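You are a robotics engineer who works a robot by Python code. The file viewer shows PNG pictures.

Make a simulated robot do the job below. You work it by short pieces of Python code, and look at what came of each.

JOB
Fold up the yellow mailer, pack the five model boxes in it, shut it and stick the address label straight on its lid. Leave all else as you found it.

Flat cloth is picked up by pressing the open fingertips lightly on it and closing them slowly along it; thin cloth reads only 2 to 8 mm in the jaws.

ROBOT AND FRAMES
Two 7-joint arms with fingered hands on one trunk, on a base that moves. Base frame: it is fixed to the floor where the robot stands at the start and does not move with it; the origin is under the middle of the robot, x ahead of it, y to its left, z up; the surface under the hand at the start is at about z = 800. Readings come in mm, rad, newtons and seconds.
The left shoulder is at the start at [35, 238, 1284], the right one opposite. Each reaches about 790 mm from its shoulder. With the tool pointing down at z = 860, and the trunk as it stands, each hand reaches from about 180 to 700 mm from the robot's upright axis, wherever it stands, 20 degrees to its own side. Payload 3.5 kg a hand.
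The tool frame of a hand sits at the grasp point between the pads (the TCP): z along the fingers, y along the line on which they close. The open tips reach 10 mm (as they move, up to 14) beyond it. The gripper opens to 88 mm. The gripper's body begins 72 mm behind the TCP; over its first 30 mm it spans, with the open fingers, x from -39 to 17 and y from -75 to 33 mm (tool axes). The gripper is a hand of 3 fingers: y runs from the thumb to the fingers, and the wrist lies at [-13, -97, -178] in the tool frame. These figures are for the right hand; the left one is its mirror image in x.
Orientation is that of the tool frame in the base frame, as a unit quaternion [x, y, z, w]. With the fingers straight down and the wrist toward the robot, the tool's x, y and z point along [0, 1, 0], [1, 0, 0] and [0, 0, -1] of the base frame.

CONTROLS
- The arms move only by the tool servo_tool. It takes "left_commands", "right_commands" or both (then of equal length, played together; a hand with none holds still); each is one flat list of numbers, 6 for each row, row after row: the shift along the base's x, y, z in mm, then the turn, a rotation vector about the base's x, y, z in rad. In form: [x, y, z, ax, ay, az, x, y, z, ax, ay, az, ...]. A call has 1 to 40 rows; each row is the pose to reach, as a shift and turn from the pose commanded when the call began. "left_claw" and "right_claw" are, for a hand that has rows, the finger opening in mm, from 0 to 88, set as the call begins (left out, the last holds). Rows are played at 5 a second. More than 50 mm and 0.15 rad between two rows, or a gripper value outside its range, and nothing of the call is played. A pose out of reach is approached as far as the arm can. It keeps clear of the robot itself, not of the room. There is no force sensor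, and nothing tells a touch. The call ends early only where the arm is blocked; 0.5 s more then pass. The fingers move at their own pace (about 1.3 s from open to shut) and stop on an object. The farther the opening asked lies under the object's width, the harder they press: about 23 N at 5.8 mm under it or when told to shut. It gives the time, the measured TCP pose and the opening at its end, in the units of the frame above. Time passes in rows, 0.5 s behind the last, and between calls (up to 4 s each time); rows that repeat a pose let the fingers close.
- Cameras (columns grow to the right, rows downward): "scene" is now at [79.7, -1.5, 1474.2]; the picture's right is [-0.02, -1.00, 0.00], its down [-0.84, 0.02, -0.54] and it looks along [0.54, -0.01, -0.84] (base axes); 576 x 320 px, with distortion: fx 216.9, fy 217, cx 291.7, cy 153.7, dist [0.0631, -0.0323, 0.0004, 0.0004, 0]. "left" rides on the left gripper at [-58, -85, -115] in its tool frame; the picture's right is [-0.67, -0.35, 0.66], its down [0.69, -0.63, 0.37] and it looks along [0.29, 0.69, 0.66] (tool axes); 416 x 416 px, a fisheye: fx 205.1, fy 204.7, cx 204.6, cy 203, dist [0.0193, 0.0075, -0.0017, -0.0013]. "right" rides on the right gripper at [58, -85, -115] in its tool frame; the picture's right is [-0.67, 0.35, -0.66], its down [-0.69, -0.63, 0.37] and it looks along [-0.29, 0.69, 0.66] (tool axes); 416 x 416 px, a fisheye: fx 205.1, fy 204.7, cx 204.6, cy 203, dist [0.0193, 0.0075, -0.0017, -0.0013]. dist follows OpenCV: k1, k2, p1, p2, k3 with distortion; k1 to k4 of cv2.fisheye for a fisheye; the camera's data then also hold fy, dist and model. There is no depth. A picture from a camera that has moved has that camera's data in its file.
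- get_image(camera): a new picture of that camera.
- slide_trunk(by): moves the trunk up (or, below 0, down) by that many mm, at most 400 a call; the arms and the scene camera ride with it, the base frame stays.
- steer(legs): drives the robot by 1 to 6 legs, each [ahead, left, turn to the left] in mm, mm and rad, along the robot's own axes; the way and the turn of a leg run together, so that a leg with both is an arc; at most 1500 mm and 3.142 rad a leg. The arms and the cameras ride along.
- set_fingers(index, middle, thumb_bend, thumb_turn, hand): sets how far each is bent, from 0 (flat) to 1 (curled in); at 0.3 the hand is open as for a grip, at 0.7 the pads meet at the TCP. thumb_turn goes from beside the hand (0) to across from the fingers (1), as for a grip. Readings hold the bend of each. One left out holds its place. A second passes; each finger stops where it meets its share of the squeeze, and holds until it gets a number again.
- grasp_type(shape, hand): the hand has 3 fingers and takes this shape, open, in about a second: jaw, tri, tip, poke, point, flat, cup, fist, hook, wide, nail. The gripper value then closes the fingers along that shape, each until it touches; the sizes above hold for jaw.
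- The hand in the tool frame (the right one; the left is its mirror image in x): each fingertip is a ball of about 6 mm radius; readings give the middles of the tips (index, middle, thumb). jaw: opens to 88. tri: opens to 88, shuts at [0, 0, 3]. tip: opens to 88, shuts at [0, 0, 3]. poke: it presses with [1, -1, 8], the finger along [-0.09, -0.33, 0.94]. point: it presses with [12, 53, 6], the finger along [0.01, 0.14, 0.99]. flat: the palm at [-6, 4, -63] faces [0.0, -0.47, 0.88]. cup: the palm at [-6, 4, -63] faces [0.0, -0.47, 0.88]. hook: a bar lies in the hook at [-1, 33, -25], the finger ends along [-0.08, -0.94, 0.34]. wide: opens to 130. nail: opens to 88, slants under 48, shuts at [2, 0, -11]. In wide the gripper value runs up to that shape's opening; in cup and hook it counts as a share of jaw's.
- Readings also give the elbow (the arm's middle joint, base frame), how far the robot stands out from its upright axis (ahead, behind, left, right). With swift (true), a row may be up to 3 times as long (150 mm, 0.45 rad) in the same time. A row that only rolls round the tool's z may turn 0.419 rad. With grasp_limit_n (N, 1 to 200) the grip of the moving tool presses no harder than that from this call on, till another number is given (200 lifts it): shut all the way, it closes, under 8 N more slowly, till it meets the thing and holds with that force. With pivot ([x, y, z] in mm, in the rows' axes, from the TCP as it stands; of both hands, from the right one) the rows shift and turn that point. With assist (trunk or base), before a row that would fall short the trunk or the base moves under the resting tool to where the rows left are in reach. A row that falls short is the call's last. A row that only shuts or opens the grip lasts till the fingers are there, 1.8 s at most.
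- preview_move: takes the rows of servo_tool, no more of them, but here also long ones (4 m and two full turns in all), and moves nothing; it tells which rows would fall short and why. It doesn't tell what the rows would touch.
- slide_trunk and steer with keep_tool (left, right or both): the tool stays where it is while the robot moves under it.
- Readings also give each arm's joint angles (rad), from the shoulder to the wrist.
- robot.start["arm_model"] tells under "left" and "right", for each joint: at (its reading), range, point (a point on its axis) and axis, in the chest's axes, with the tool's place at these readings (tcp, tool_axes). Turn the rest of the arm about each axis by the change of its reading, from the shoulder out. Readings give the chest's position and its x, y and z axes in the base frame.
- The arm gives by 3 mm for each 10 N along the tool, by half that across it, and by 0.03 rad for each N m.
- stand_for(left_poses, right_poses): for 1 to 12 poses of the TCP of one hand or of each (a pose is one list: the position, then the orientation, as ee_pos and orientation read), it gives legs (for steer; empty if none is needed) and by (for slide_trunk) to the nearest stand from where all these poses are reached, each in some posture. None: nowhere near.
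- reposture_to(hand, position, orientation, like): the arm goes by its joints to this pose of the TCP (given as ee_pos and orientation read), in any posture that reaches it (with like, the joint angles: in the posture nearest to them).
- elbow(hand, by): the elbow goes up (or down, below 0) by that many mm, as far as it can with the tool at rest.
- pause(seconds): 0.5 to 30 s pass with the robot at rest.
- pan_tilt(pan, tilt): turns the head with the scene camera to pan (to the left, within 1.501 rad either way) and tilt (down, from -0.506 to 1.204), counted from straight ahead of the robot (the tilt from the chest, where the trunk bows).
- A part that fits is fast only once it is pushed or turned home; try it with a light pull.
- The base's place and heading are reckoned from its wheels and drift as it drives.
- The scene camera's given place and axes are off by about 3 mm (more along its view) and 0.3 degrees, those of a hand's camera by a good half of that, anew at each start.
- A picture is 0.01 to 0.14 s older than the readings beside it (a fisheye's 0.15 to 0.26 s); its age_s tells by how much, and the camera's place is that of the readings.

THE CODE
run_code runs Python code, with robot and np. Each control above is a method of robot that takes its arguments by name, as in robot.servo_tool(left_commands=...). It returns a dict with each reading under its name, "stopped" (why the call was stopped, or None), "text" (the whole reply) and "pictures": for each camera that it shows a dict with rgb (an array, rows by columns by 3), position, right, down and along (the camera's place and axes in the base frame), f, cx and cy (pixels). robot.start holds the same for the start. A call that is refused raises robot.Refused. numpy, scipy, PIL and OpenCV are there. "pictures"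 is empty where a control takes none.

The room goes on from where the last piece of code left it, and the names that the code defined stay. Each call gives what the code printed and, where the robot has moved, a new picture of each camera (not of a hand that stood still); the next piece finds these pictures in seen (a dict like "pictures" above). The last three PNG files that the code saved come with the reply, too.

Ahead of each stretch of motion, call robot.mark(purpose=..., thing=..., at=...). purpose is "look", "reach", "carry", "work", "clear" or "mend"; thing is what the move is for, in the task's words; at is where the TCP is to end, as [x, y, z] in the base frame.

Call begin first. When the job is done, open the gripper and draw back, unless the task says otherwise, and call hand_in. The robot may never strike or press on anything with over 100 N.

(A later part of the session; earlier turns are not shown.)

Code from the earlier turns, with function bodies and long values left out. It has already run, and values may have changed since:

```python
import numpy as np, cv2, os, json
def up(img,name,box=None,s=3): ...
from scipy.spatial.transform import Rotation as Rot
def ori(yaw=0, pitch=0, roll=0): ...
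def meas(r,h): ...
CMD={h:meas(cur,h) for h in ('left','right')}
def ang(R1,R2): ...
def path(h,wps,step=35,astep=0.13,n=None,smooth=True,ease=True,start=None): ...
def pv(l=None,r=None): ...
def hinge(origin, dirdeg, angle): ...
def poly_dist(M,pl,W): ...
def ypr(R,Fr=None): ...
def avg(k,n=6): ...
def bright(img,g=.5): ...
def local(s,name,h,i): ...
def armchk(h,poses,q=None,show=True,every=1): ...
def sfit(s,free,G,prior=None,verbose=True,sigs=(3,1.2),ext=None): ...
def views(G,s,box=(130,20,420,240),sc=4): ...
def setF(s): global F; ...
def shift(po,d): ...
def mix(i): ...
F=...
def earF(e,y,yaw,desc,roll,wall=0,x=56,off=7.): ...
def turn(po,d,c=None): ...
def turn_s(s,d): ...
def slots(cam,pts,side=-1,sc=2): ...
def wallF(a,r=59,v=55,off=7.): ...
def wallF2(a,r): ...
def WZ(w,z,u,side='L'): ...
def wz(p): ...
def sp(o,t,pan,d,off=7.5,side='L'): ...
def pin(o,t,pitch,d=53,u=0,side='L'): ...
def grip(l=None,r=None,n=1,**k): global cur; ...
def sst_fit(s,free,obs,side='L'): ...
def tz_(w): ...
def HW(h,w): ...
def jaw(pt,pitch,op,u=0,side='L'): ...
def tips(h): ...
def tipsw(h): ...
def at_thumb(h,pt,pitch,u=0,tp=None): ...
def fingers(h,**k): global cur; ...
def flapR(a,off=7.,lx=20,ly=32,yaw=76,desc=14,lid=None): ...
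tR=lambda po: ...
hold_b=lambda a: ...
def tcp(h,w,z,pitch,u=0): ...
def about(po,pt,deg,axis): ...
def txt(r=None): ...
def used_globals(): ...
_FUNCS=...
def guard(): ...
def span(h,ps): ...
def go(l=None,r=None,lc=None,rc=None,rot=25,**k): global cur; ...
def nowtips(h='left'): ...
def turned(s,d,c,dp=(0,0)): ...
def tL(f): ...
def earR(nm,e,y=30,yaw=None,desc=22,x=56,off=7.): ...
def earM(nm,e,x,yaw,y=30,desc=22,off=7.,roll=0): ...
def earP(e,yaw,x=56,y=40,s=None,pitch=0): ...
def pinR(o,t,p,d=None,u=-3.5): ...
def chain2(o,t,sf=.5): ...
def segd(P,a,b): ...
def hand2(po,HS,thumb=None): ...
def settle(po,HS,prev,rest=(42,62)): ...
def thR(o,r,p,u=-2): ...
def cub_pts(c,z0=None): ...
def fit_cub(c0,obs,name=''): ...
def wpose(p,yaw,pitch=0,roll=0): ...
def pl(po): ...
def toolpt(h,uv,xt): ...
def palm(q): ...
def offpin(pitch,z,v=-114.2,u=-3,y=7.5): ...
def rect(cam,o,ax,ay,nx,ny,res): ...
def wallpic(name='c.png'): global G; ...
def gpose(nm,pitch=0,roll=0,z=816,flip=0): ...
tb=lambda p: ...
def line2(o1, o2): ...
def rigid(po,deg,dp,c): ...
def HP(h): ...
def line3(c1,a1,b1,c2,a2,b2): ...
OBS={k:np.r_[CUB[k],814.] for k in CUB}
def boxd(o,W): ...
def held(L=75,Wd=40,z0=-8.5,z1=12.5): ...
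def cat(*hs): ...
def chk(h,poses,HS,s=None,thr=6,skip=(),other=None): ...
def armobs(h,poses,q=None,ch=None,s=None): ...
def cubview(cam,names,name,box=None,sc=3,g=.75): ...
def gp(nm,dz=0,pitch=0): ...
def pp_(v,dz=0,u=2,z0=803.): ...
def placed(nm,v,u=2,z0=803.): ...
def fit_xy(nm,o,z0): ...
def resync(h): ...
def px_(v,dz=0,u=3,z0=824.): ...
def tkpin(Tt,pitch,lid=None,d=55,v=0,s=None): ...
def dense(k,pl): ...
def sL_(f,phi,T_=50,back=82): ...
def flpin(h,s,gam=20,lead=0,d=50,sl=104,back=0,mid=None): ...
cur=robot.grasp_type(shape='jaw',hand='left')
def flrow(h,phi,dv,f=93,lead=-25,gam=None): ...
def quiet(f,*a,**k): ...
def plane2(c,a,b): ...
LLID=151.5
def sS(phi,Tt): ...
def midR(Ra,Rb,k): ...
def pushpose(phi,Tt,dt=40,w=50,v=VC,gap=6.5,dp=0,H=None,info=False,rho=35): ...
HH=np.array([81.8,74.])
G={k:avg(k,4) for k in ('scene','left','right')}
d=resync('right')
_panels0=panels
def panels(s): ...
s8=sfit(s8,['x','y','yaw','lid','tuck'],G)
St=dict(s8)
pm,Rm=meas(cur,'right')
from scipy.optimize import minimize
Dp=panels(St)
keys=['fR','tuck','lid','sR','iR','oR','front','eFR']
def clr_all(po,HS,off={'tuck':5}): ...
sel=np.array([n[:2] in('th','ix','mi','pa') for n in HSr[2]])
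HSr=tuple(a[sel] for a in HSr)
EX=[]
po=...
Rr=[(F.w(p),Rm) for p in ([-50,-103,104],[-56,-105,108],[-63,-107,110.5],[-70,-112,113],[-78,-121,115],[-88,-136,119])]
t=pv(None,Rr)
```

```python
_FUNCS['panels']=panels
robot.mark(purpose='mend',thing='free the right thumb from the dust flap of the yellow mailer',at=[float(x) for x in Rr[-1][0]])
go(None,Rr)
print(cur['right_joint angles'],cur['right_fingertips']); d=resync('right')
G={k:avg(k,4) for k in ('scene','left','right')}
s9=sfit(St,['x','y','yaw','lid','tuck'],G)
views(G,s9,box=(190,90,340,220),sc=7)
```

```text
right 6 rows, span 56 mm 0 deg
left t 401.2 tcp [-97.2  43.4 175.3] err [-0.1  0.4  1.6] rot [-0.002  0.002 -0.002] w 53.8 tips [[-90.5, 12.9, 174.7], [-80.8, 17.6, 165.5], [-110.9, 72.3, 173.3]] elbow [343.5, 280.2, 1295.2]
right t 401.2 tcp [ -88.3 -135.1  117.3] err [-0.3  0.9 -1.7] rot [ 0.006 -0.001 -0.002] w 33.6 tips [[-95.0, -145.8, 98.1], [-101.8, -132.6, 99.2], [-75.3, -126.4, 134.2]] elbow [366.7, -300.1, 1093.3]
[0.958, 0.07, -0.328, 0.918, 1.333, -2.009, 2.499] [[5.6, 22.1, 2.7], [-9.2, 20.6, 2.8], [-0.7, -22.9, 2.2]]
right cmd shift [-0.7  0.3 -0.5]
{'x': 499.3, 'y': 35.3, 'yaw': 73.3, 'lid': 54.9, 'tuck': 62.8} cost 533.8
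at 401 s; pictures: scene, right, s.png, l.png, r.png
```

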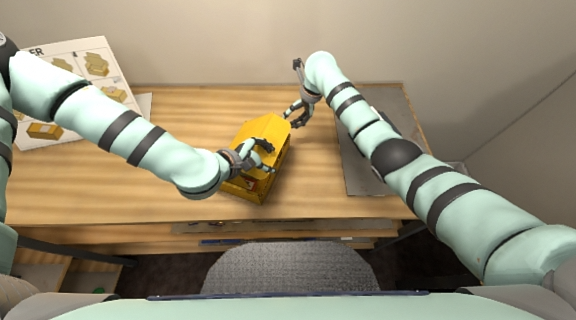

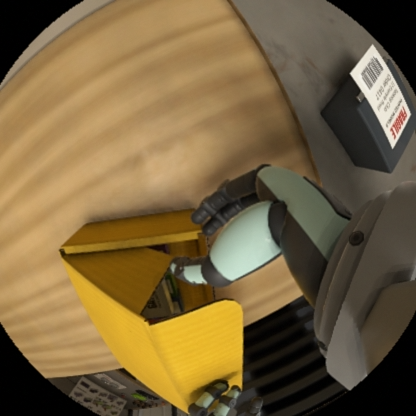

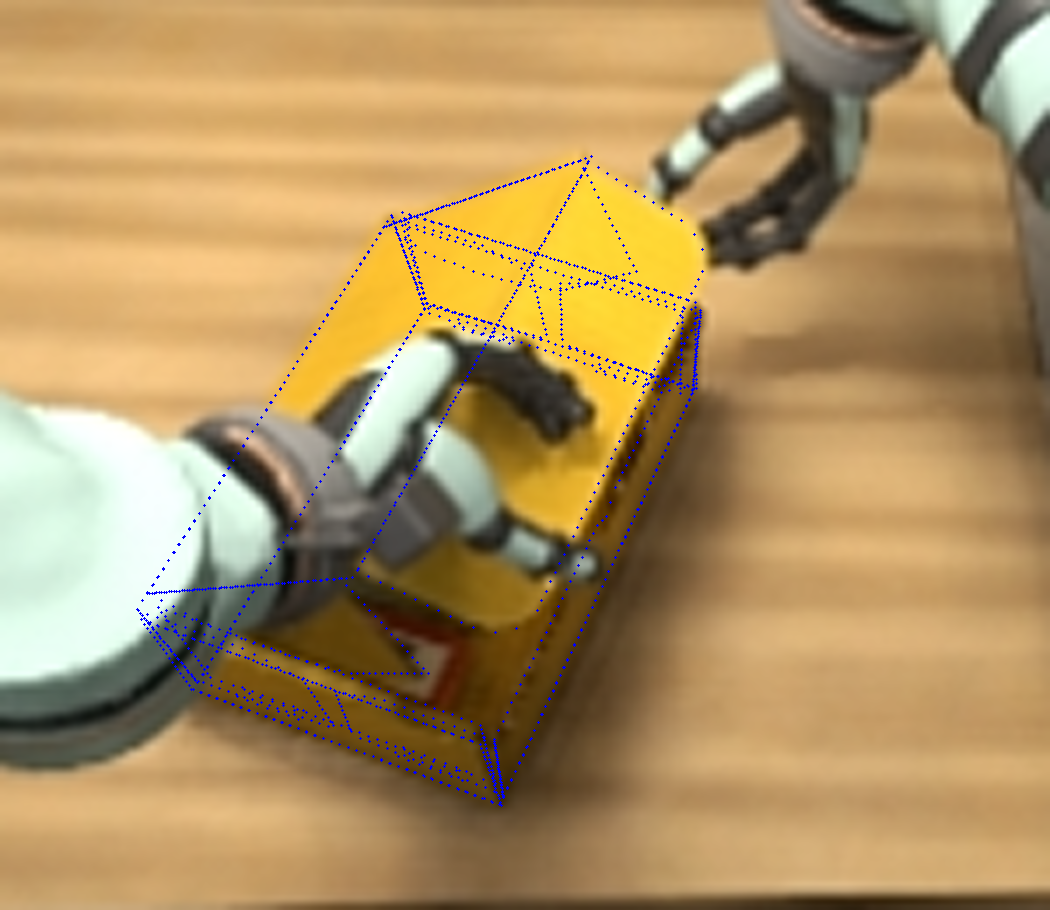

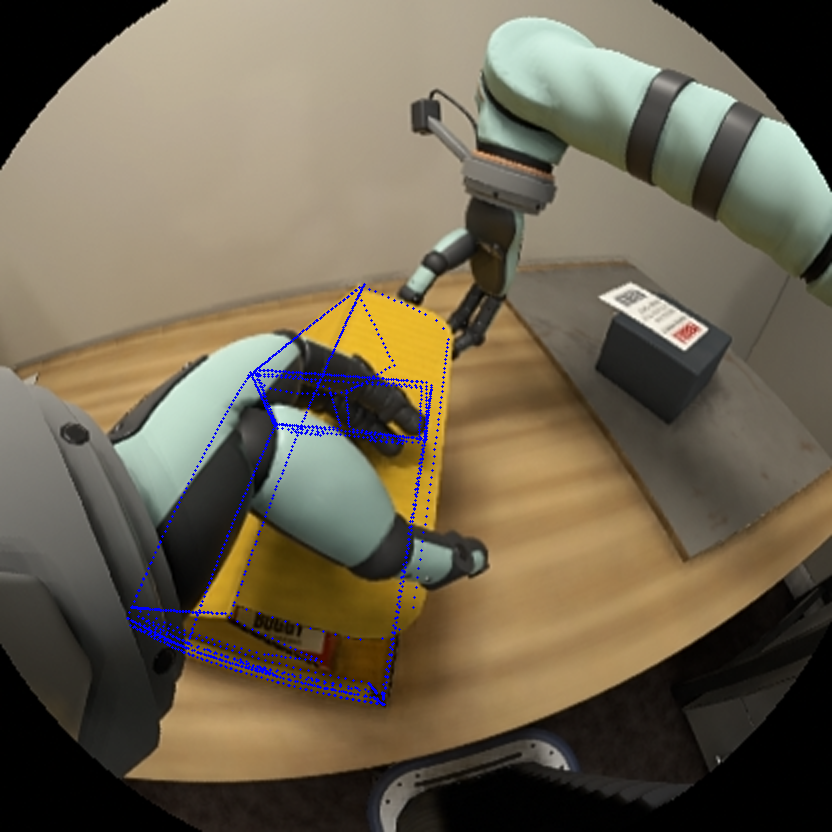

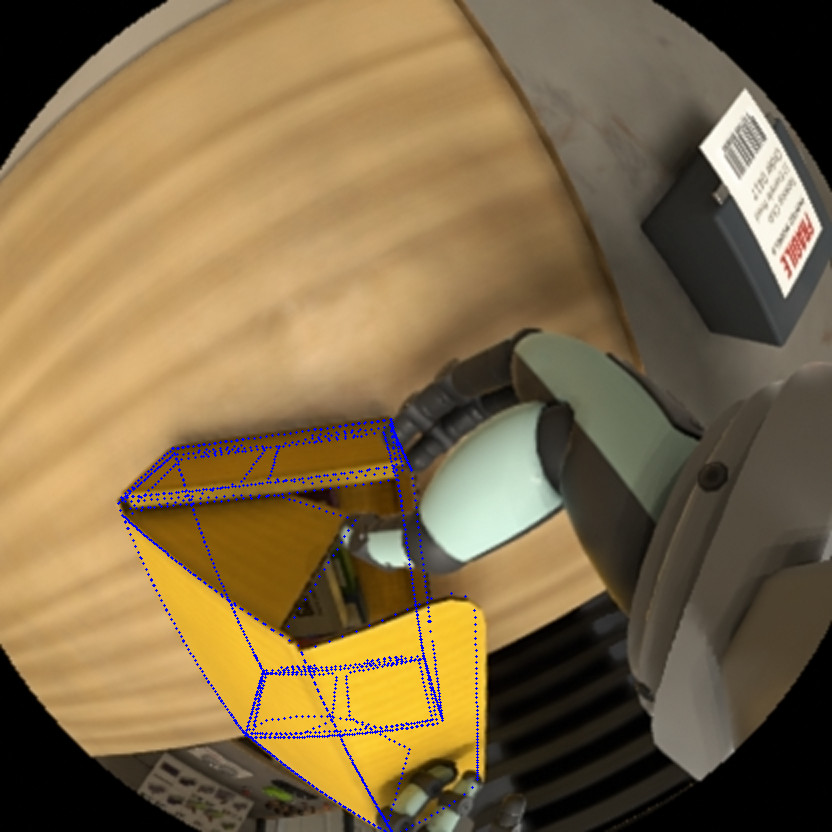

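```python
St=dict(s9); setF(St); Sn=dict(St)
def push2(phi,Tt,inv=False,dt=40,w=50,v=0,gap=6.8,dp=0,rho=0,yaw=0,H=None,info=False):
    """right hand; inv: fingers on the tuck, thumb on the lid. rho>0 leans the hand to +v"""
    H=HH if H is None else H; a,b=np.radians(phi),np.radians(phi-Tt)
    Tp=H+LLID*np.array([-np.cos(a),np.sin(a)]); e=np.array([-np.cos(b),np.sin(b)]); n=np.array([np.sin(b),np.cos(b)])
    A=Tp+dt*e+gap*n; ld=np.array([np.cos(a),-np.sin(a)]); ln=np.array([np.sin(a),np.cos(a)]); q=Tp+gap*ln-A
    Rb_=Rot.from_euler('z',yaw,degrees=True).as_matrix()@Rot.from_euler('x',-rho,degrees=True).as_matrix()@ori(180 if inv else 0)
    tt=np.array([0,-(w/2+6.5),2.5]); fs=[np.array([5,w/2+6,2.7]),np.array([-9,w/2+6,2.7])]; tf=min(fs,key=lambda f:(Rb_@f)@np.array([n[0],0,n[1]] if inv else [ln[0],0,ln[1]]))
    tA,tB=(tf,tt) if inv else (tt,tf); dv_=Rb_@(tB-tA); D=np.hypot(dv_[0],dv_[2])
    aa=-(q@ld)+np.sqrt((q@ld)**2-q@q+D*D); fg=q+aa*ld; pit=np.degrees(np.arctan2(fg[1],fg[0])-np.arctan2(dv_[2],dv_[0]))+dp
    R=F.R@Rot.from_euler('y',-pit,degrees=True).as_matrix()@Rb_; p=F.w([A[0],v,A[1]])-R@tA
    if info: print('phi',phi,'T',Tt,'A',A.round(1),'a',round(aa,1),'pitch',round(pit,1),'tip',(Tp+64*e).round(1),'z',(F.R.T@R[:,2]).round(2))
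    return p,R
seqT=((39,62),(39,75),(38,92),(36,105),(32,107),(28,107),(24,107),(19,105))
pR,RR=CMD['right']; print('left',F.l(CMD['left'][0]).round(0),ypr(CMD['left'][1]))
for inv,rho,yaw in ((True,0,0),(True,0,20),(True,20,20),(True,-20,20),(False,0,0),(False,15,-20),(False,0,-25)):
    P_=[push2(*a,inv=inv,rho=rho,yaw=yaw,v=-45,w=50+abs(yaw)*.2) for a in seqT]; Rh=P_[0][1]
    ws=[(F.w([-115,-140,150]),midR(RR,Rh,.25)),(F.w([-100,-115,205]),midR(RR,Rh,.7)),(P_[0][0]+[0,0,25],Rh),P_[0]]
    PR=path('right',ws,step=40); print('---',inv,rho,yaw,len(PR),round(np.degrees(ang(RR,Rh))))
    chk('right',PR[:-2],HW('right',50),St,thr=6,other=(CMD['left'],HW('left',50))); chk('right',PR[-1:],HW('right',50),St,thr=-3,other=(CMD['left'],HW('left',50)))
    print(quiet(pv,None,PR+P_[1:]).split('\n')[0][:250]); q=armobs('right',PR+P_[1:],s=St)
```

```text
left [-95.  45. 174.] [-59.  -4. -42.]
--- True 0 0 11 64
  row 1 {'HAND mi1/ix1': 29.0}
right hand would fall short: row 7, 8, 9, 10, 11, 12, 13, 14, 15, 16, 17, 18 (row 7: joint 5, 7 at its end (1 is at the shoulder); short by 3.0 mm and 0.035 rad; another posture of the arm reaches the last pose; with assist the robot looks for a plac
right arm {'table': (231, 3), 'err': (-264, 13), 'near': (529, 4), 'far': (-590, 11), 'disp': (193, 1), 'label': (205, 1), 'lid': (73, 18), 'fL': (160, 18), 'fR': (82, 18), 'tuck': (73, 18)} end elbow [ 363. -183. 1169.] [ 1.47 -0.35  2.28  0.07 -1.59 -1.76  2.97]
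--- True 0 20 11 54
right hand would fall short: row 9, 10, 11, 12, 13, 14, 15, 16, 17, 18 (row 9: joint 5, 7 at its end (1 is at the shoulder); short by 41.0 mm and 0.087 rad; another posture of the arm reaches the last pose; with assist the robot looks for a place fro
right arm {'table': (185, 18), 'err': (-106, 10), 'near': (490, 18), 'far': (-546, 1), 'disp': (193, 1), 'label': (205, 1), 'lid': (81, 18), 'fL': (115, 18), 'fR': (130, 17), 'tuck': (80, 18)} end elbow [ 247. -221. 1017.] [ 0.55 -0.33 -0.34  1.37  0.51 -2.21  2.9 ]
--- True 20 20 11 64
  row 1 {'HAND palm/ix0': 17.0}
right hand would fall short: row 8, 9, 10, 11, 12, 13, 14, 15, 16, 17, 18 (row 8: the arm would meet the robot's body; short by 33.0 mm and 0.122 rad; the last pose is in reach with the trunk moved by -50.0 mm; with assist the robot looks for a place
right arm {'table': (178, 18), 'err': (-78, 10), 'near': (462, 18), 'far': (-543, 1), 'disp': (192, 1), 'label': (204, 1), 'lid': (70, 18), 'fL': (83, 18), 'fR': (152, 1), 'tuck': (66, 18)} end elbow [ 196. -229.  993.] [ 0.33 -0.33 -0.5   1.54  0.11 -1.9   2.95]
--- True -20 20 11 57
right hand would fall short: row 8, 9, 10, 11, 12, 13, 14 (row 8: the arm would meet the robot's body; short by 8.0 mm and 0.017 rad; another posture of the arm reaches the last pose; with assist the robot looks for a place from which the rows are in
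right arm {'table': (244, 1), 'err': (-145, 11), 'near': (543, 2), 'far': (-589, 8), 'disp': (195, 1), 'label': (206, 1), 'lid': (90, 18), 'fL': (159, 18), 'fR': (98, 11), 'tuck': (90, 18)} end elbow [ 357. -172. 1173.] [ 1.51 -0.37  2.54  0.06 -1.87 -1.93  2.82]
--- False 0 0 22 147
every row is in reach
right arm {'table': (144, 29), 'err': (0, 29), 'near': (464, 20), 'far': (-550, 1), 'disp': (140, 29), 'label': (159, 29), 'lid': (127, 26), 'fL': (197, 26), 'fR': (141, 26), 'tuck': (90, 29)} end elbow [ 257. -355.  988.] [ 0.44  0.12 -0.44  1.45  1.37 -0.98 -0.65]
--- False 15 -20 20 137
  row 1 {'mi2-lid-': -3.1, 'ix2-lid-': -3.0, 'HAND cam/palm': 16.0}
every row is in reach
right arm {'table': (164, 27), 'err': (0, 27), 'near': (437, 21), 'far': (-550, 1), 'disp': (178, 27), 'label': (203, 27), 'lid': (114, 24), 'fL': (147, 24), 'fR': (148, 1), 'tuck': (78, 27)} end elbow [ 293. -405. 1014.] [ 0.56  0.35 -0.9   1.64  0.31 -0.69  0.66]
--- False 0 -25 19 126
  row 1 {'mi2-lid-': -3.5}
every row is in reach
right arm {'table': (142, 26), 'err': (0, 26), 'near': (441, 17), 'far': (-549, 1), 'disp': (140, 26), 'label': (163, 26), 'lid': (131, 23), 'fL': (183, 23), 'fR': (149, 1), 'tuck': (93, 25)} end elbow [ 275. -410. 1004.] [ 0.49  0.34 -0.75  1.54  0.9  -0.44  0.13]
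at 401 s; pictures: scene
```

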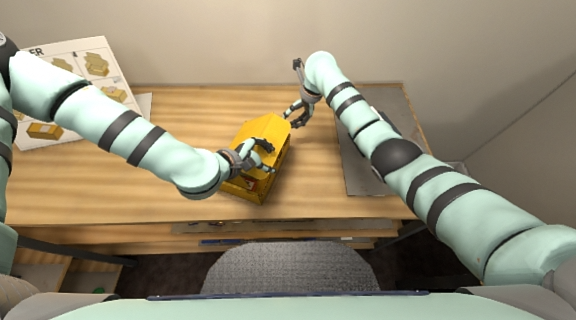

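```python
PK=dict(inv=False,rho=0,yaw=-20,v=-28,w=54)
P_=[push2(*a,**PK,info=i in(0,7)) for i,a in enumerate(seqT)]; holdR=push2(39.6,62,gap=7.3,**PK); Rh=holdR[1]
ws=[(F.w([-112,-150,150]),midR(RR,Rh,.2)),(F.w([-100,-135,200]),midR(RR,Rh,.6)),(F.w([-58,-65,208]),midR(RR,Rh,.92)),(holdR[0]+[0,0,14],Rh),holdR]
PR=path('right',ws,step=40); print(len(PR),round(np.degrees(ang(RR,Rh))))
chk('right',PR,HW('right',54),St,thr=9,other=(CMD['left'],HW('left',50)))
t=pv(None,PR+P_[1:]); q=armobs('right',PR+P_[1:],s=St)
pL,RL=CMD['left']
for hd in (-92,-95):
    RbL=F.ori(hd,0,-32); 
    for u in (92,95):
        b=(F.w([u,-28,58]),RbL); print(hd,u); chk('left',[b],HW('left',50),St,thr=6)
```

```text
phi 39 T 62 A [-75.4 160. ] a 20.1 pitch 2.1 tip [-94.8 144.3] z [ 0.04 -0.   -1.  ]
phi 19 T 105 A [-71.   83.9] a 39.9 pitch 33.8 tip [-65.9  59.5] z [ 0.56  0.   -0.83]
19 130
  row 18 {'HAND th1/ix1': 26.0}
  row 19 {'mi2-lid-': -0.0, 'th2-tuck-': 0.8, 'ix2-lid-': 3.1, 'HAND th1/ix1': 25.0}
preview: every row is in reach
right fingertips at the last pose, as now bent (base frame): [[532.0, -1.0, 913.0], [543.0, -10.0, 910.0], [511.0, -34.0, 890.0]]
right arm {'table': (148, 26), 'err': (0, 26), 'near': (437, 20), 'far': (-550, 1), 'disp': (153, 26), 'label': (176, 26), 'lid': (130, 23), 'fL': (175, 23), 'fR': (151, 1), 'tuck': (92, 26)} end elbow [ 266. -404.  997.] [ 0.46  0.31 -0.73  1.58  0.94 -0.54  0.03]
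-92 92
  row 1 {'ix2-back-': -3.6, 'ix1-back-': 0.8, 'ix1-lid-': 2.6, 'th2-back-': 3.5, 'ix2-lid-': 3.6}
-92 95
  row 1 {'ix2-back-': -0.6, 'ix1-back-': 3.8, 'ix1-lid-': 5.2}
-95 92
  row 1 {'ix2-back-': -5.2, 'ix1-back-': -1.1, 'ix1-lid-': 1.0, 'ix2-lid-': 2.0, 'th2-back-': 5.1}
-95 95
  row 1 {'ix2-back-': -2.2, 'ix1-back-': 1.9, 'ix1-lid-': 3.5, 'ix2-lid-': 4.5}
at 401 s; pictures: scene
```

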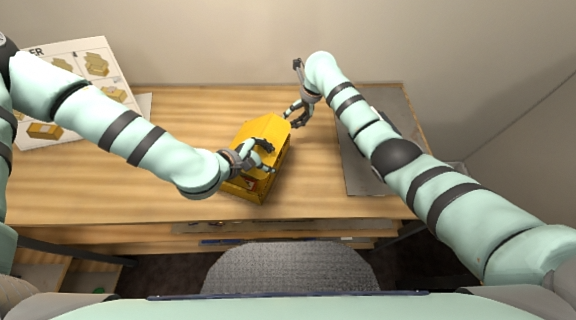

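```python
robot.mark(purpose='reach',thing='tuck flap and lid of the yellow mailer',at=[float(x) for x in holdR[0]])
go(None,PR,rc=54,rot=135)
print(cur['right_joint angles'],cur['right_fingertips'])
G={k:avg(k,4) for k in ('scene','left','right')}
s9=sfit(St,['x','y','yaw','lid','tuck'],G)
print('lid',[local(s9,'lid','right',i) for i in range(2)],'tuck',local(s9,'tuck','right',2),'left',local(s9,'tuck','left',1))
views(G,s9,box=(190,90,340,220),sc=7)
```

```text
right 19 rows, span 116 mm 130 deg
left t 405.5 tcp [-95.6  45.5 175.2] err [-0.5  0.5  1.5] rot [ 0.     0.004 -0.003] w 53.7 tips [[-86.2, 15.8, 174.5], [-77.0, 21.4, 165.3], [-111.9, 73.1, 173.3]] elbow [345.4, 276.0, 1296.4]
right t 405.5 tcp [-43.9 -39.9 166. ] err [-0.6 -0.5  0.4] rot [ 0.001  0.003 -0.002] w 52.6 tips [[-11.2, -45.9, 163.4], [-15.8, -58.8, 164.3], [-75.7, -27.0, 162.9]] elbow [345.0, -352.0, 1056.0]
[0.805, 0.23, -0.74, 1.644, 1.044, -1.538, 0.686] [[5.6, 32.6, 3.6], [-8.1, 32.8, 2.5], [1.2, -34.4, 2.2]]
{'x': 500.0, 'y': 37.4, 'yaw': 73.5, 'lid': 54.1, 'tuck': 62.7} cost 300.8
lid [array([130.3, -45.7,  -7.2]), array([134.5, -58.7,  -5. ])] tuck [ 43.4 -26.6  -9. ] left [ 43.5  21.7 -11.7]
at 406 s; pictures: scene, right, s.png, l.png, r.png
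```

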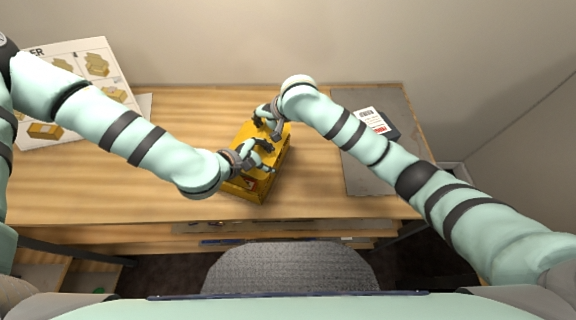

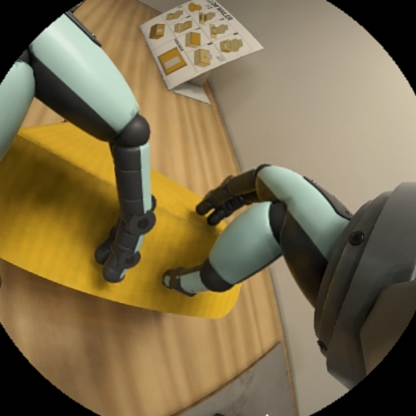

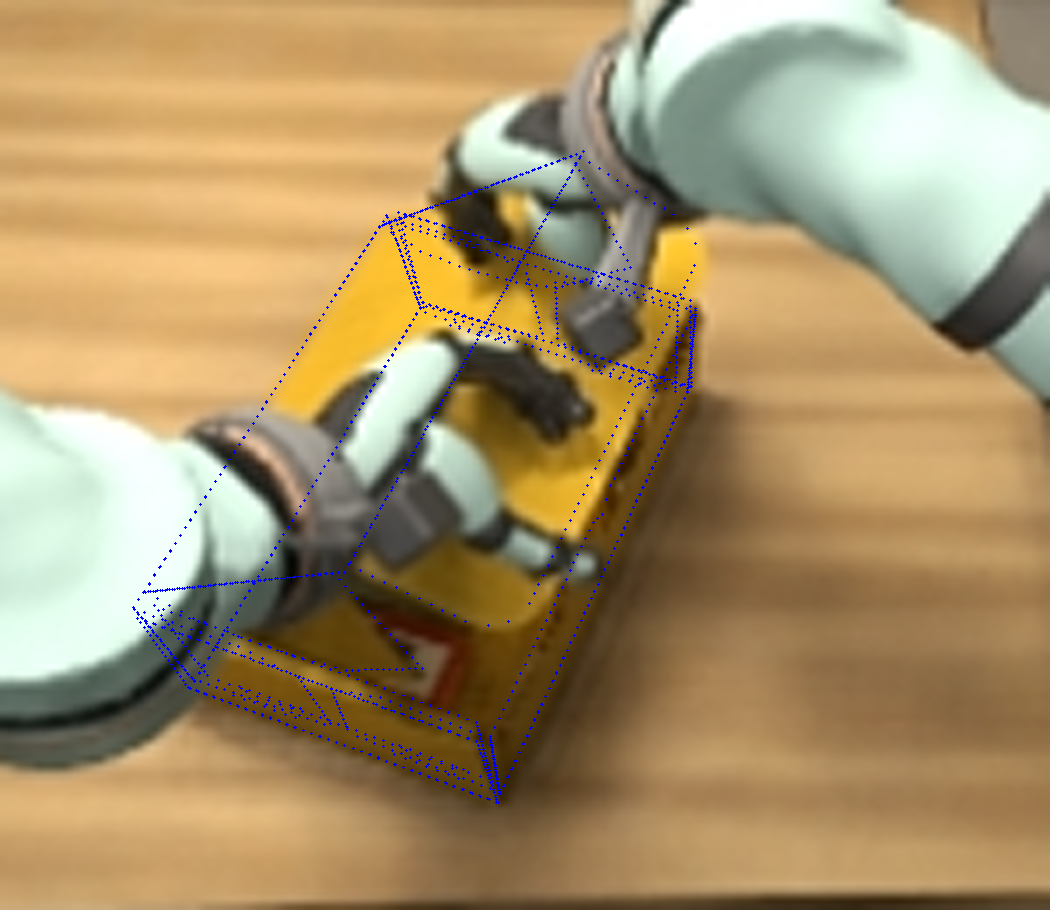

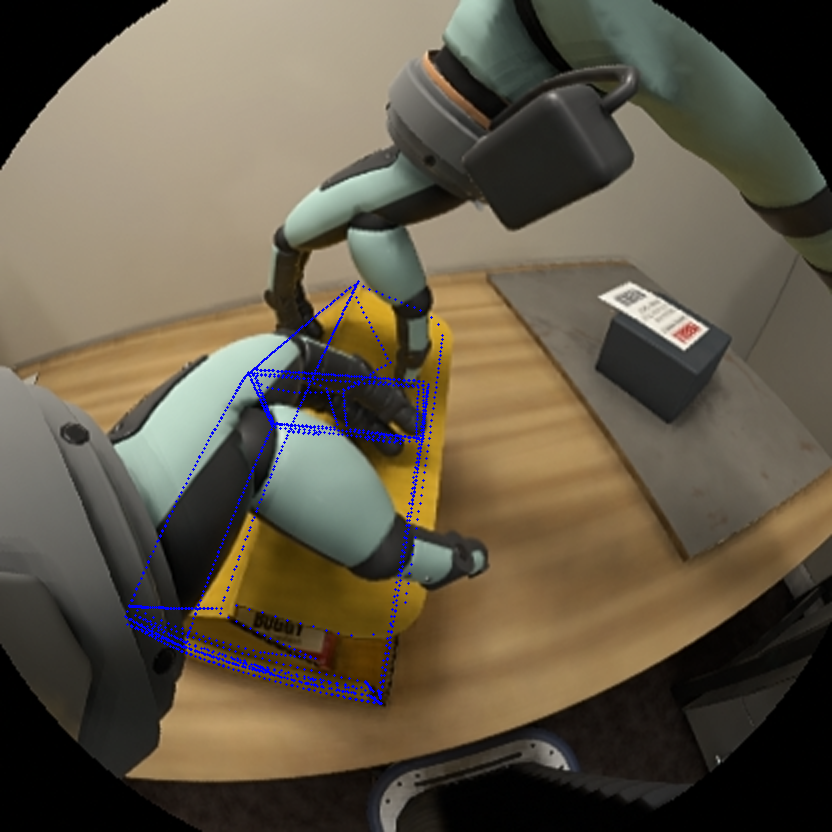

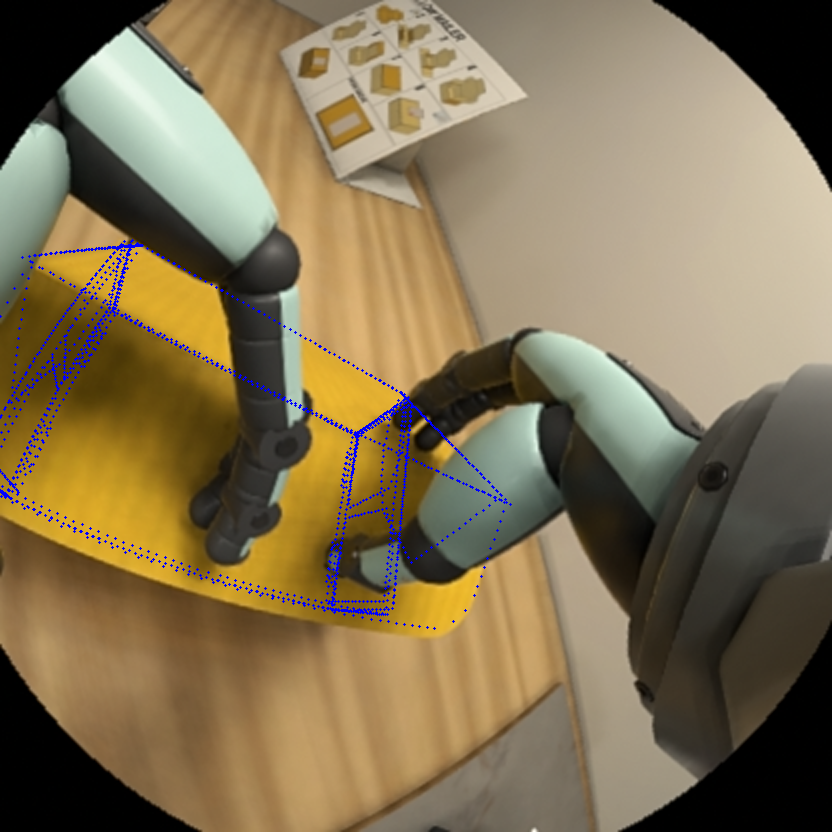

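```python
RbL=F.ori(-86,0,-32); blkL=(F.w([99,-26,58]),RbL)
chk('left',[blkL],HW('left',50),St,thr=9)
ws=[(pL+F.R@np.array([4,8,24]),RL),(F.w([-20,62,205]),midR(RL,RbL,.35)),(F.w([75,35,150]),midR(RL,RbL,.8)),(F.w([112,-18,80]),RbL),blkL]
PL=path('left',ws,step=38); print(len(PL))
chk('left',PL,HW('left',50),dict(St,tuck=55),thr=9,other=(CMD['right'],HW('right',54)))
t=pv(PL); q,o=armchk('left',PL,every=4)
assert 'short' not in t and o[:,2].min()>40
robot.mark(purpose='reach',thing='back wall of the yellow mailer, to steady it',at=[float(x) for x in blkL[0]])
go(PL,None,rot=45)
G={k:avg(k,4) for k in ('scene','left','right')}
s9=sfit(dict(St,tuck=57),['x','y','yaw','lid','tuck'],G)
print('lid',[local(s9,'lid','right',i) for i in range(2)],'tuck',local(s9,'tuck','right',2),'left',[local(s9,'back','left',i) for i in range(3)])
views(G,s9,box=(190,90,340,220),sc=7)
```

```text
row 1 {'ix2-back-': 6.7, 'th2-back-': 7.2}
10
  row 1 {'HAND ix1/th0': 27.0}
  row 10 {'ix2-back-': 6.7, 'th2-back-': 7.2}
preview: every row is in reach
left fingertips at the last pose, as now bent (base frame): [[581.0, 111.0, 859.0], [584.0, 122.0, 852.0], [521.0, 130.0, 856.0]]
0 err 0.0 table 274 sign 290 reach 271 wrist [-24. 193. 322.] elbow [ 341.  281. 1312.] [ 1.65  0.89 -2.14  2.38  2.76  1.15 -0.42]
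4 err 0.2 table 268 sign 304 reach 339 wrist [134. 171. 316.] elbow [ 252.  368. 1325.] [ 1.59  1.3  -2.18  2.11  2.62  0.29 -0.31]
8 err 0.0 table 169 sign 200 reach 484 wrist [208.  84. 217.] elbow [ 266.  351. 1187.] [ 1.01  1.05 -1.54  1.41  2.52 -0.3  -0.31]
9 err 0.0 table 154 sign 209 reach 491 wrist [197.  78. 202.] elbow [ 273.  341. 1175.] [ 1.    0.99 -1.54  1.37  2.51 -0.28 -0.33]
left 10 rows, span 238 mm 27 deg
left t 408.0 tcp [ 99.6 -24.5  59. ] err [0.6 1.5 1. ] rot [ 0.002  0.006 -0.   ] w 48.8 tips [[95.7, -55.5, 58.8], [107.9, -54.6, 51.6], [96.3, 6.9, 57.0]] elbow [266.7, 344.9, 1173.0]
right t 408.0 tcp [-43.7 -39.9 165.8] err [-0.4 -0.4  0.2] rot [ 0.003  0.004 -0.002] w 50.9 tips [[-13.3, -45.6, 163.0], [-15.6, -58.7, 164.0], [-74.5, -28.1, 163.4]] elbow [345.0, -352.0, 1056.0]
{'x': 498.7, 'y': 33.0, 'yaw': 73.3, 'lid': 54.2, 'tuck': 71.6} cost 345.3
lid [array([128.1, -45.5,  -8.7]), array([130.5, -58.6,  -8. ])] tuck [ 36.1 -28.  -13. ] left [array([ 58.7, -55.5, -17.3]), array([ 52.3, -54.6, -30. ]), array([ 56.9,   6.9, -18.1])]
at 408 s; pictures: scene, left, s.png, l.png, r.png
```

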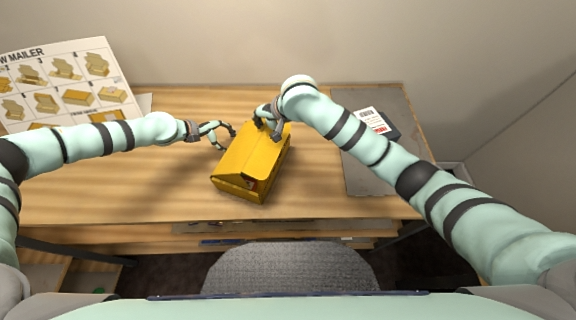

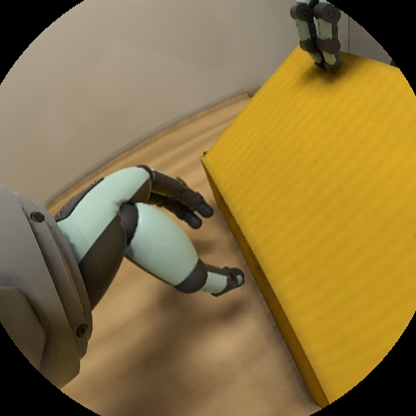

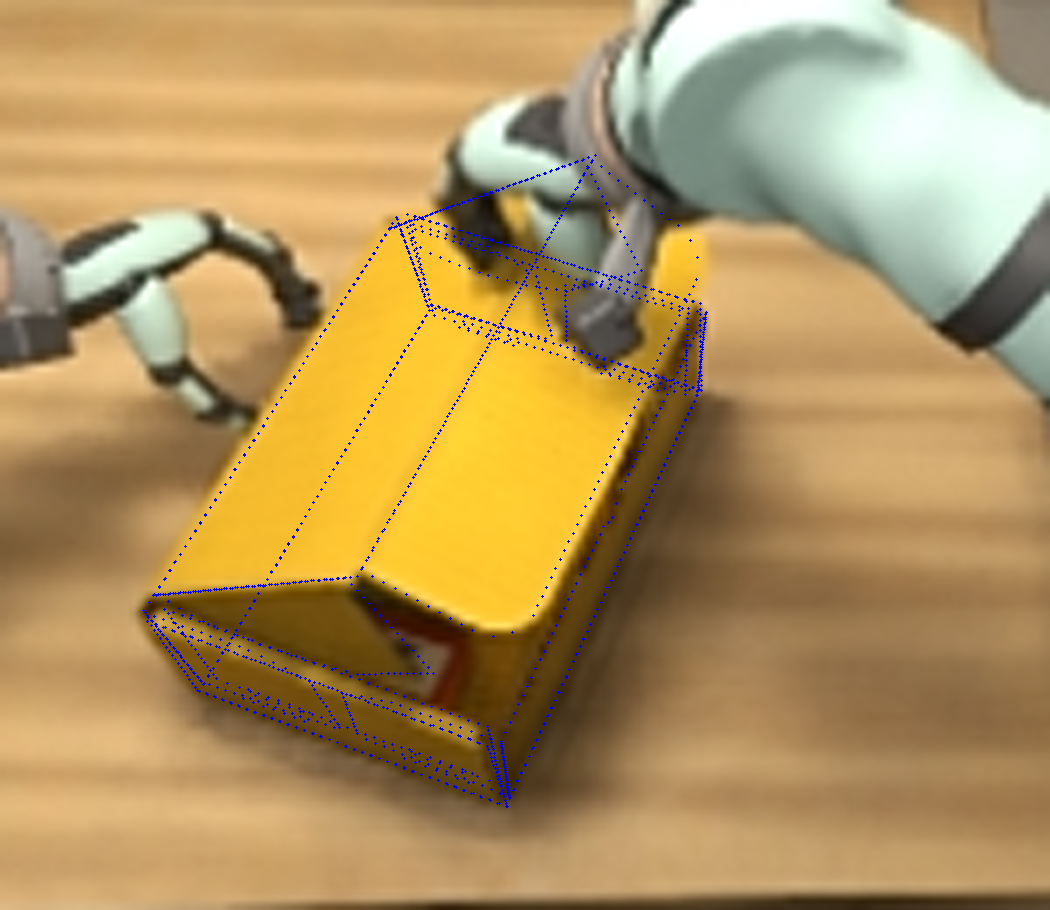

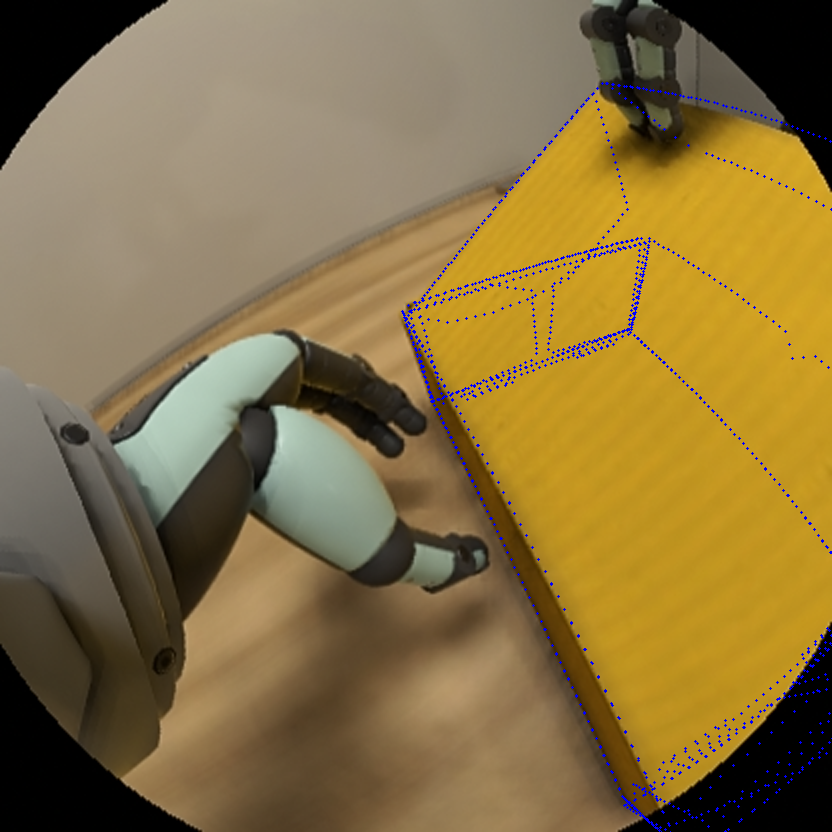

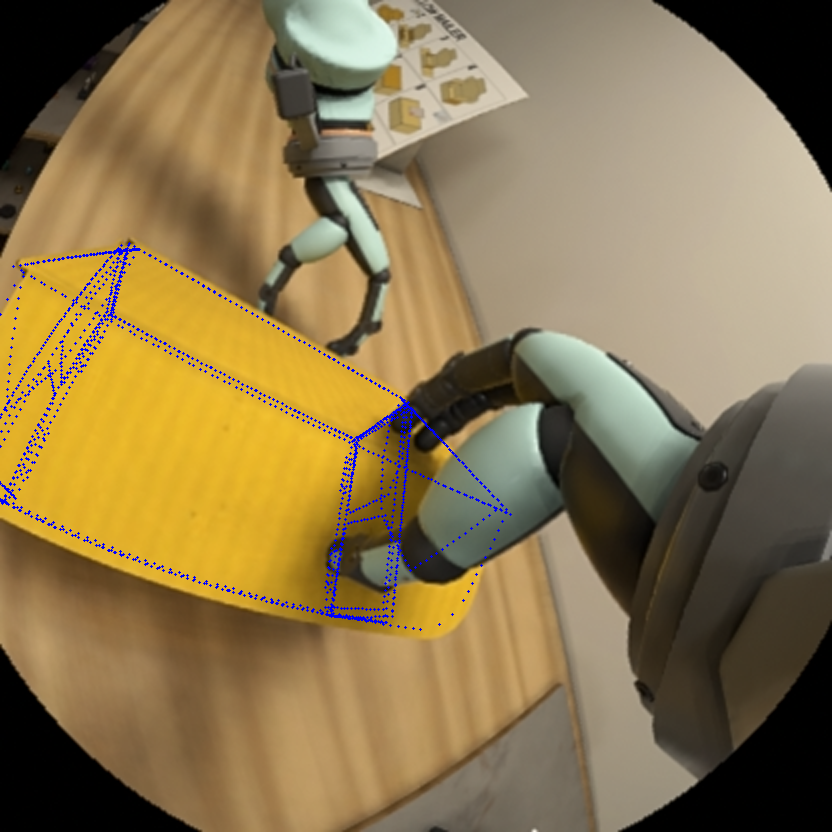

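```python
Hs=np.array([84.,74.])
seq=((39.3,63),(39,70),(38.5,80),(38,91),(36.5,101),(34,107),(31,109))
Rr=[push2(ph,Tt,H=HH+(Hs-HH)*min(1,i/4),gap=6.8,**dict(PK,w=53)) for i,(ph,Tt) in enumerate(seq)]
Lr=[shift(blkL,[-5,0,0]),shift(blkL,[-8.5,0,0]),shift(blkL,[-9.5,0,0])]
t=pv(Lr,Rr); assert 'short' not in t
robot.mark(purpose='work',thing='fold the tuck flap of the yellow mailer in',at=[float(x) for x in Rr[-1][0]])
go(Lr,Rr,rot=35)
G={k:avg(k,4) for k in ('scene','left','right')}
s9=sfit(dict(St,tuck=105,lid=180-32-86),['x','y','yaw','lid'],G)
print('lid',[local(s9,'lid','right',i) for i in range(2)],'tuck',local(s9,'tuck','right',2),'left',[local(s9,'back','left',i) for i in range(3)])
views(G,s9,box=(190,90,340,220),sc=7)
```

```text
preview: every row is in reach
left fingertips at the last pose, as now bent (base frame): [[579.0, 102.0, 859.0], [581.0, 113.0, 852.0], [518.0, 120.0, 857.0]]
right fingertips at the last pose, as now bent (base frame): [[540.0, 19.0, 937.0], [553.0, 13.0, 936.0], [508.0, -31.0, 915.0]]
left 3 rows, span 9 mm 0 deg
right 7 rows, span 39 mm 21 deg
left t 409.9 tcp [ 92.6 -24.8  58.6] err [3.1 1.2 0.6] rot [-0.001  0.005  0.002] w 43.9 tips [[89.4, -53.5, 58.5], [100.4, -54.2, 51.5], [89.0, 2.5, 55.9]] elbow [270.4, 341.7, 1176.3]
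right t 409.9 tcp [-36.1 -39.6 130. ] err [-3.  -0.3  1.5] rot [0.002 0.015 0.005] w 52.8 tips [[-4.4, -46.0, 139.5], [-9.0, -58.3, 137.9], [-66.4, -28.5, 115.9]] elbow [297.7, -385.7, 1014.9]
{'x': 498.2, 'y': 35.6, 'yaw': 74.1, 'lid': 63.7} cost 922.4
lid [array([107.9, -47. , -12.5]), array([111.3, -59.2,  -8.7])] tuck [ 38.3 -28.6  -8. ] left [array([ 57.7, -55.9,  -7.9]), array([ 51.5, -56.7, -19.3]), array([55.1,  0.1, -8.5])]
at 410 s; pictures: scene, right, left, s.png, l.png, r.png
```

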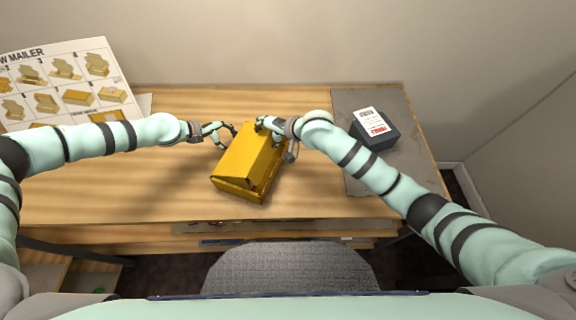

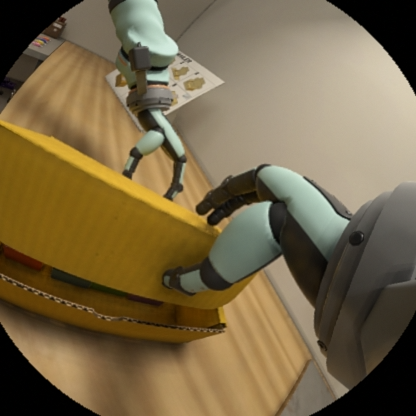

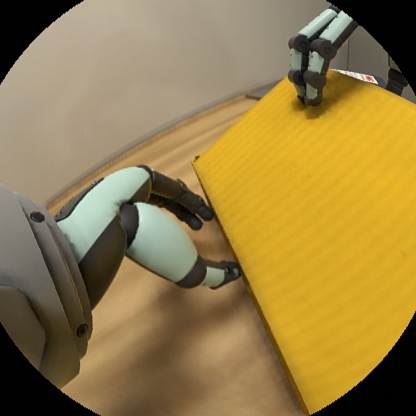

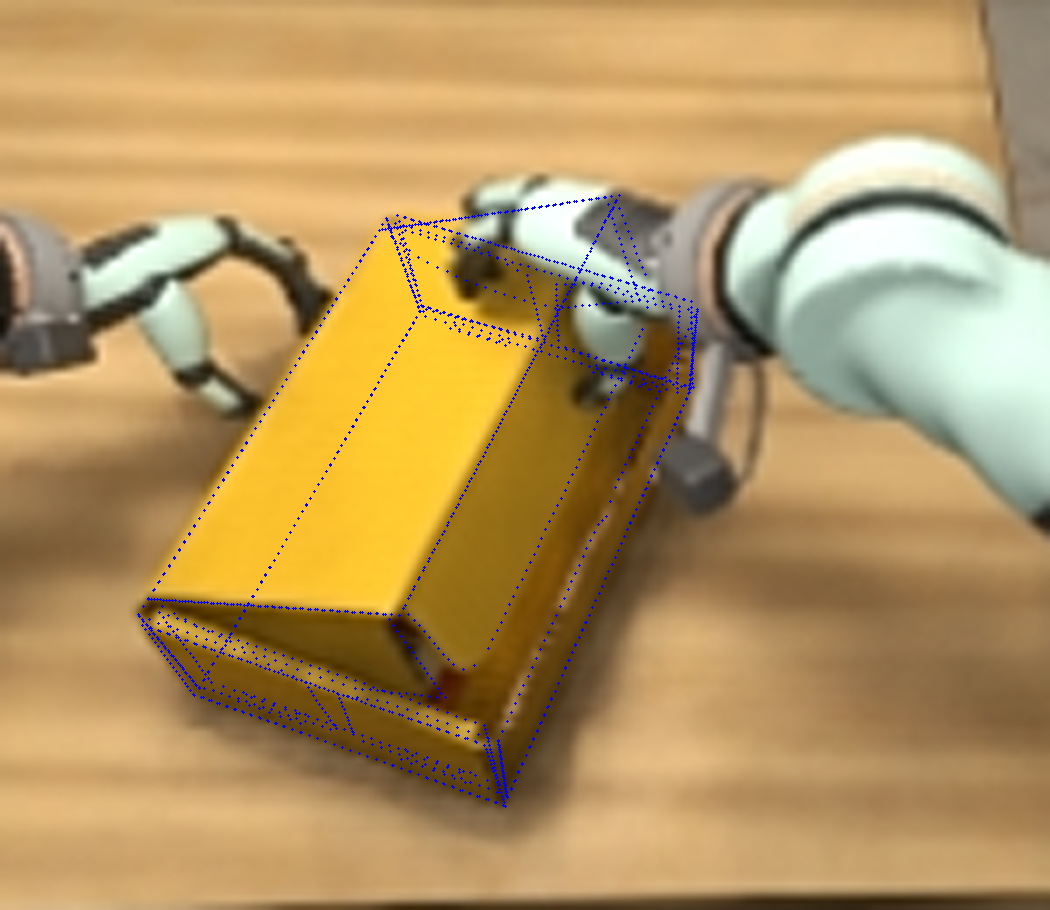

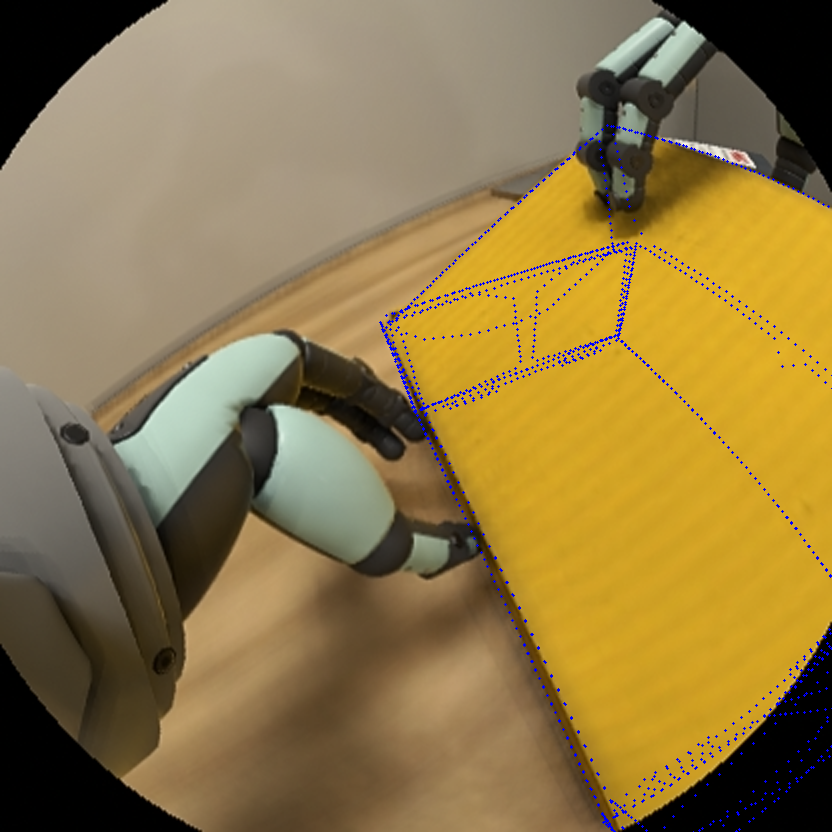

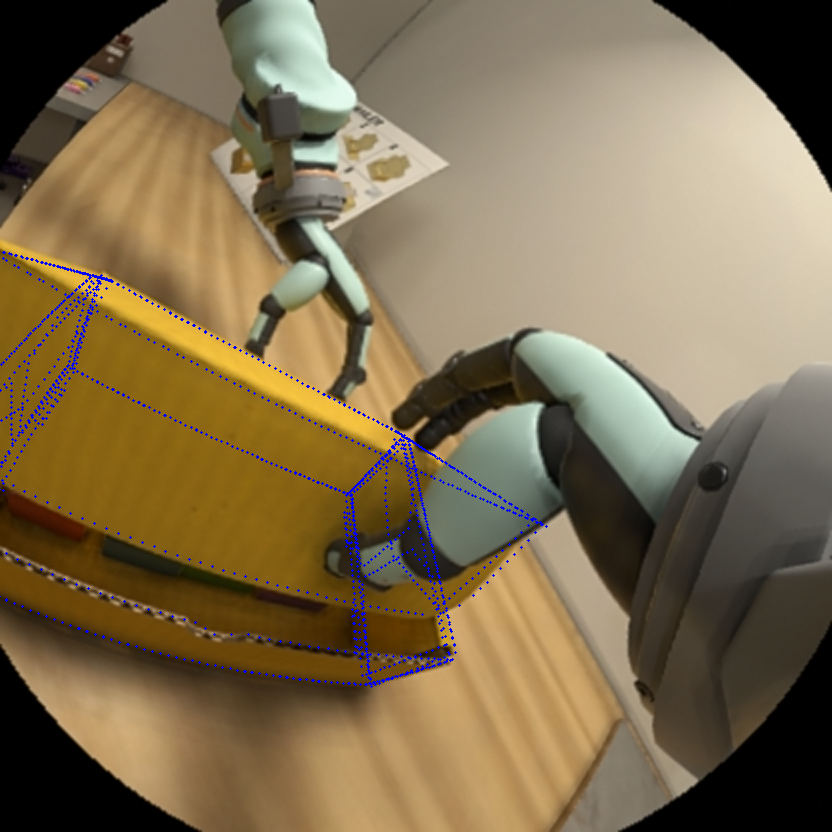

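```python
def lidpress(phi,pit,a=42,H=None,gap=6.8,w=53,yaw=-20,vB=None):
    H=HH if H is None else H; f=np.radians(phi); P2=H+(LLID-a)*np.array([-np.cos(f),np.sin(f)])+gap*np.array([np.sin(f),np.cos(f)])
    Rb_=Rot.from_euler('z',yaw,degrees=True).as_matrix()@ori(0); R=F.R@Rot.from_euler('y',-pit,degrees=True).as_matrix()@Rb_
    tB=np.array([-9,w/2+6,2.7]); return F.w([P2[0],vB,P2[1]])-R@tB,R
R1=[push2(ph,Tt,H=Hs,gap=6.8,info=True,**dict(PK,w=53)) for ph,Tt in ((28.5,109),(25.5,108),(22.5,106),(20,102))]
tB=np.array([-9,32.5,2.7]); tT=np.array([0,-33,2.5]); b=F.l(R1[-1][0]+R1[-1][1]@tB); print(b)
R2=[lidpress(ph,pit,a=a,H=Hs-[k,0],vB=b[1]) for ph,pit,a,k in ((18,25,36,.5),(15,18,34,1),(11.5,11,34,1.5),(8,4,34,2),(4.5,-3,34,2),(1.5,-8,34,2),(-1,-11,34,2))]
for po in R1+R2: print('thumb',F.l(po[0]+po[1]@tT).round(1),'mid',F.l(po[0]+po[1]@tB).round(1))
```

```text
phi 28.5 T 109 A [-62.4 108. ] a 41.6 pitch 24.9 tip [-59.7  83.2] z [ 0.42  0.   -0.91]
phi 25.5 T 108 A [-64.7 100.5] a 40.8 pitch 28.1 tip [-61.1  75.8] z [ 0.47  0.   -0.88]
phi 22.5 T 106 A [-67.3  93. ] a 39.1 pitch 31.4 tip [-63.2  68.4] z [ 0.52 -0.   -0.85]
phi 20 T 102 A [-70.7  87.2] a 36.0 pitch 34.3 tip [-67.3  62.4] z [ 0.56  0.   -0.83]
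[-22.22186428 -58.85955297 119.89800568]
thumb [-62.4 -28.  108. ] mid [ -9.3 -58.9 132.4]
thumb [-64.7 -28.  100.5] mid [-13.  -58.9 127.8]
thumb [-67.3 -28.   93. ] mid [-17.2 -58.9 123.3]
thumb [-70.7 -28.   87.2] mid [-22.2 -58.9 119.9]
thumb [-77.3 -28.   91.6] mid [-24.2 -58.9 116.2]
thumb [-84.4 -28.   93.1] mid [-28.7 -58.9 111. ]
thumb [-88.7 -28.   93.1] mid [-31.3 -58.9 104.1]
thumb [-91.8 -28.   93.2] mid [-33.4 -58.9  97.1]
thumb [-93.  -28.   93.3] mid [-34.6 -58.9  90. ]
thumb [-93.2 -28.   92.2] mid [-35.3 -58.9  83.9]
thumb [-93.  -28.   90.1] mid [-35.6 -58.9  78.7]
at 410 s; pictures: none, as the robot has not moved
```

```python
Rr=R1+R2[:5]
t=pv(None,Rr+R2[5:]); assert 'short' not in t
robot.mark(purpose='work',thing='shut the lid of the yellow mailer, tuck flap inside the front wall',at=[float(x) for x in Rr[-1][0]])
go(None,Rr,rot=45)
G={k:avg(k,4) for k in ('scene','left','right')}
s9=sfit(dict(St,tuck=88,lid=180-6-86),['x','y','yaw','lid'],G)
print('lid',[local(s9,'lid','right',i) for i in range(3)],'left',[local(s9,'back','left',i) for i in range(3)])
up(bright(G['scene']['rgb'],.8),'s.png',(190,100,340,220),7); up(bright(G['left']['rgb'],.8),'l.png',None,2); up(bright(G['right']['rgb'],.8),'r.png',None,2)
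```

```text
preview: every row is in reach
right fingertips at the last pose, as now bent (base frame): [[534.0, -7.0, 877.0], [545.0, -15.0, 878.0], [498.0, -62.0, 890.0]]
right 9 rows, span 45 mm 25 deg
Traceback (most recent call last):
  File "code295", line 4, in <module>
    go(None,Rr,rot=45)
    ~~^^^^^^^^^^^^^^^^
  File "code115", line 22, in go
    cur=robot.servo_tool(**k)
Refused: row 5 steps farther than a row can; nothing moved
at 410 s; pictures: scene
```

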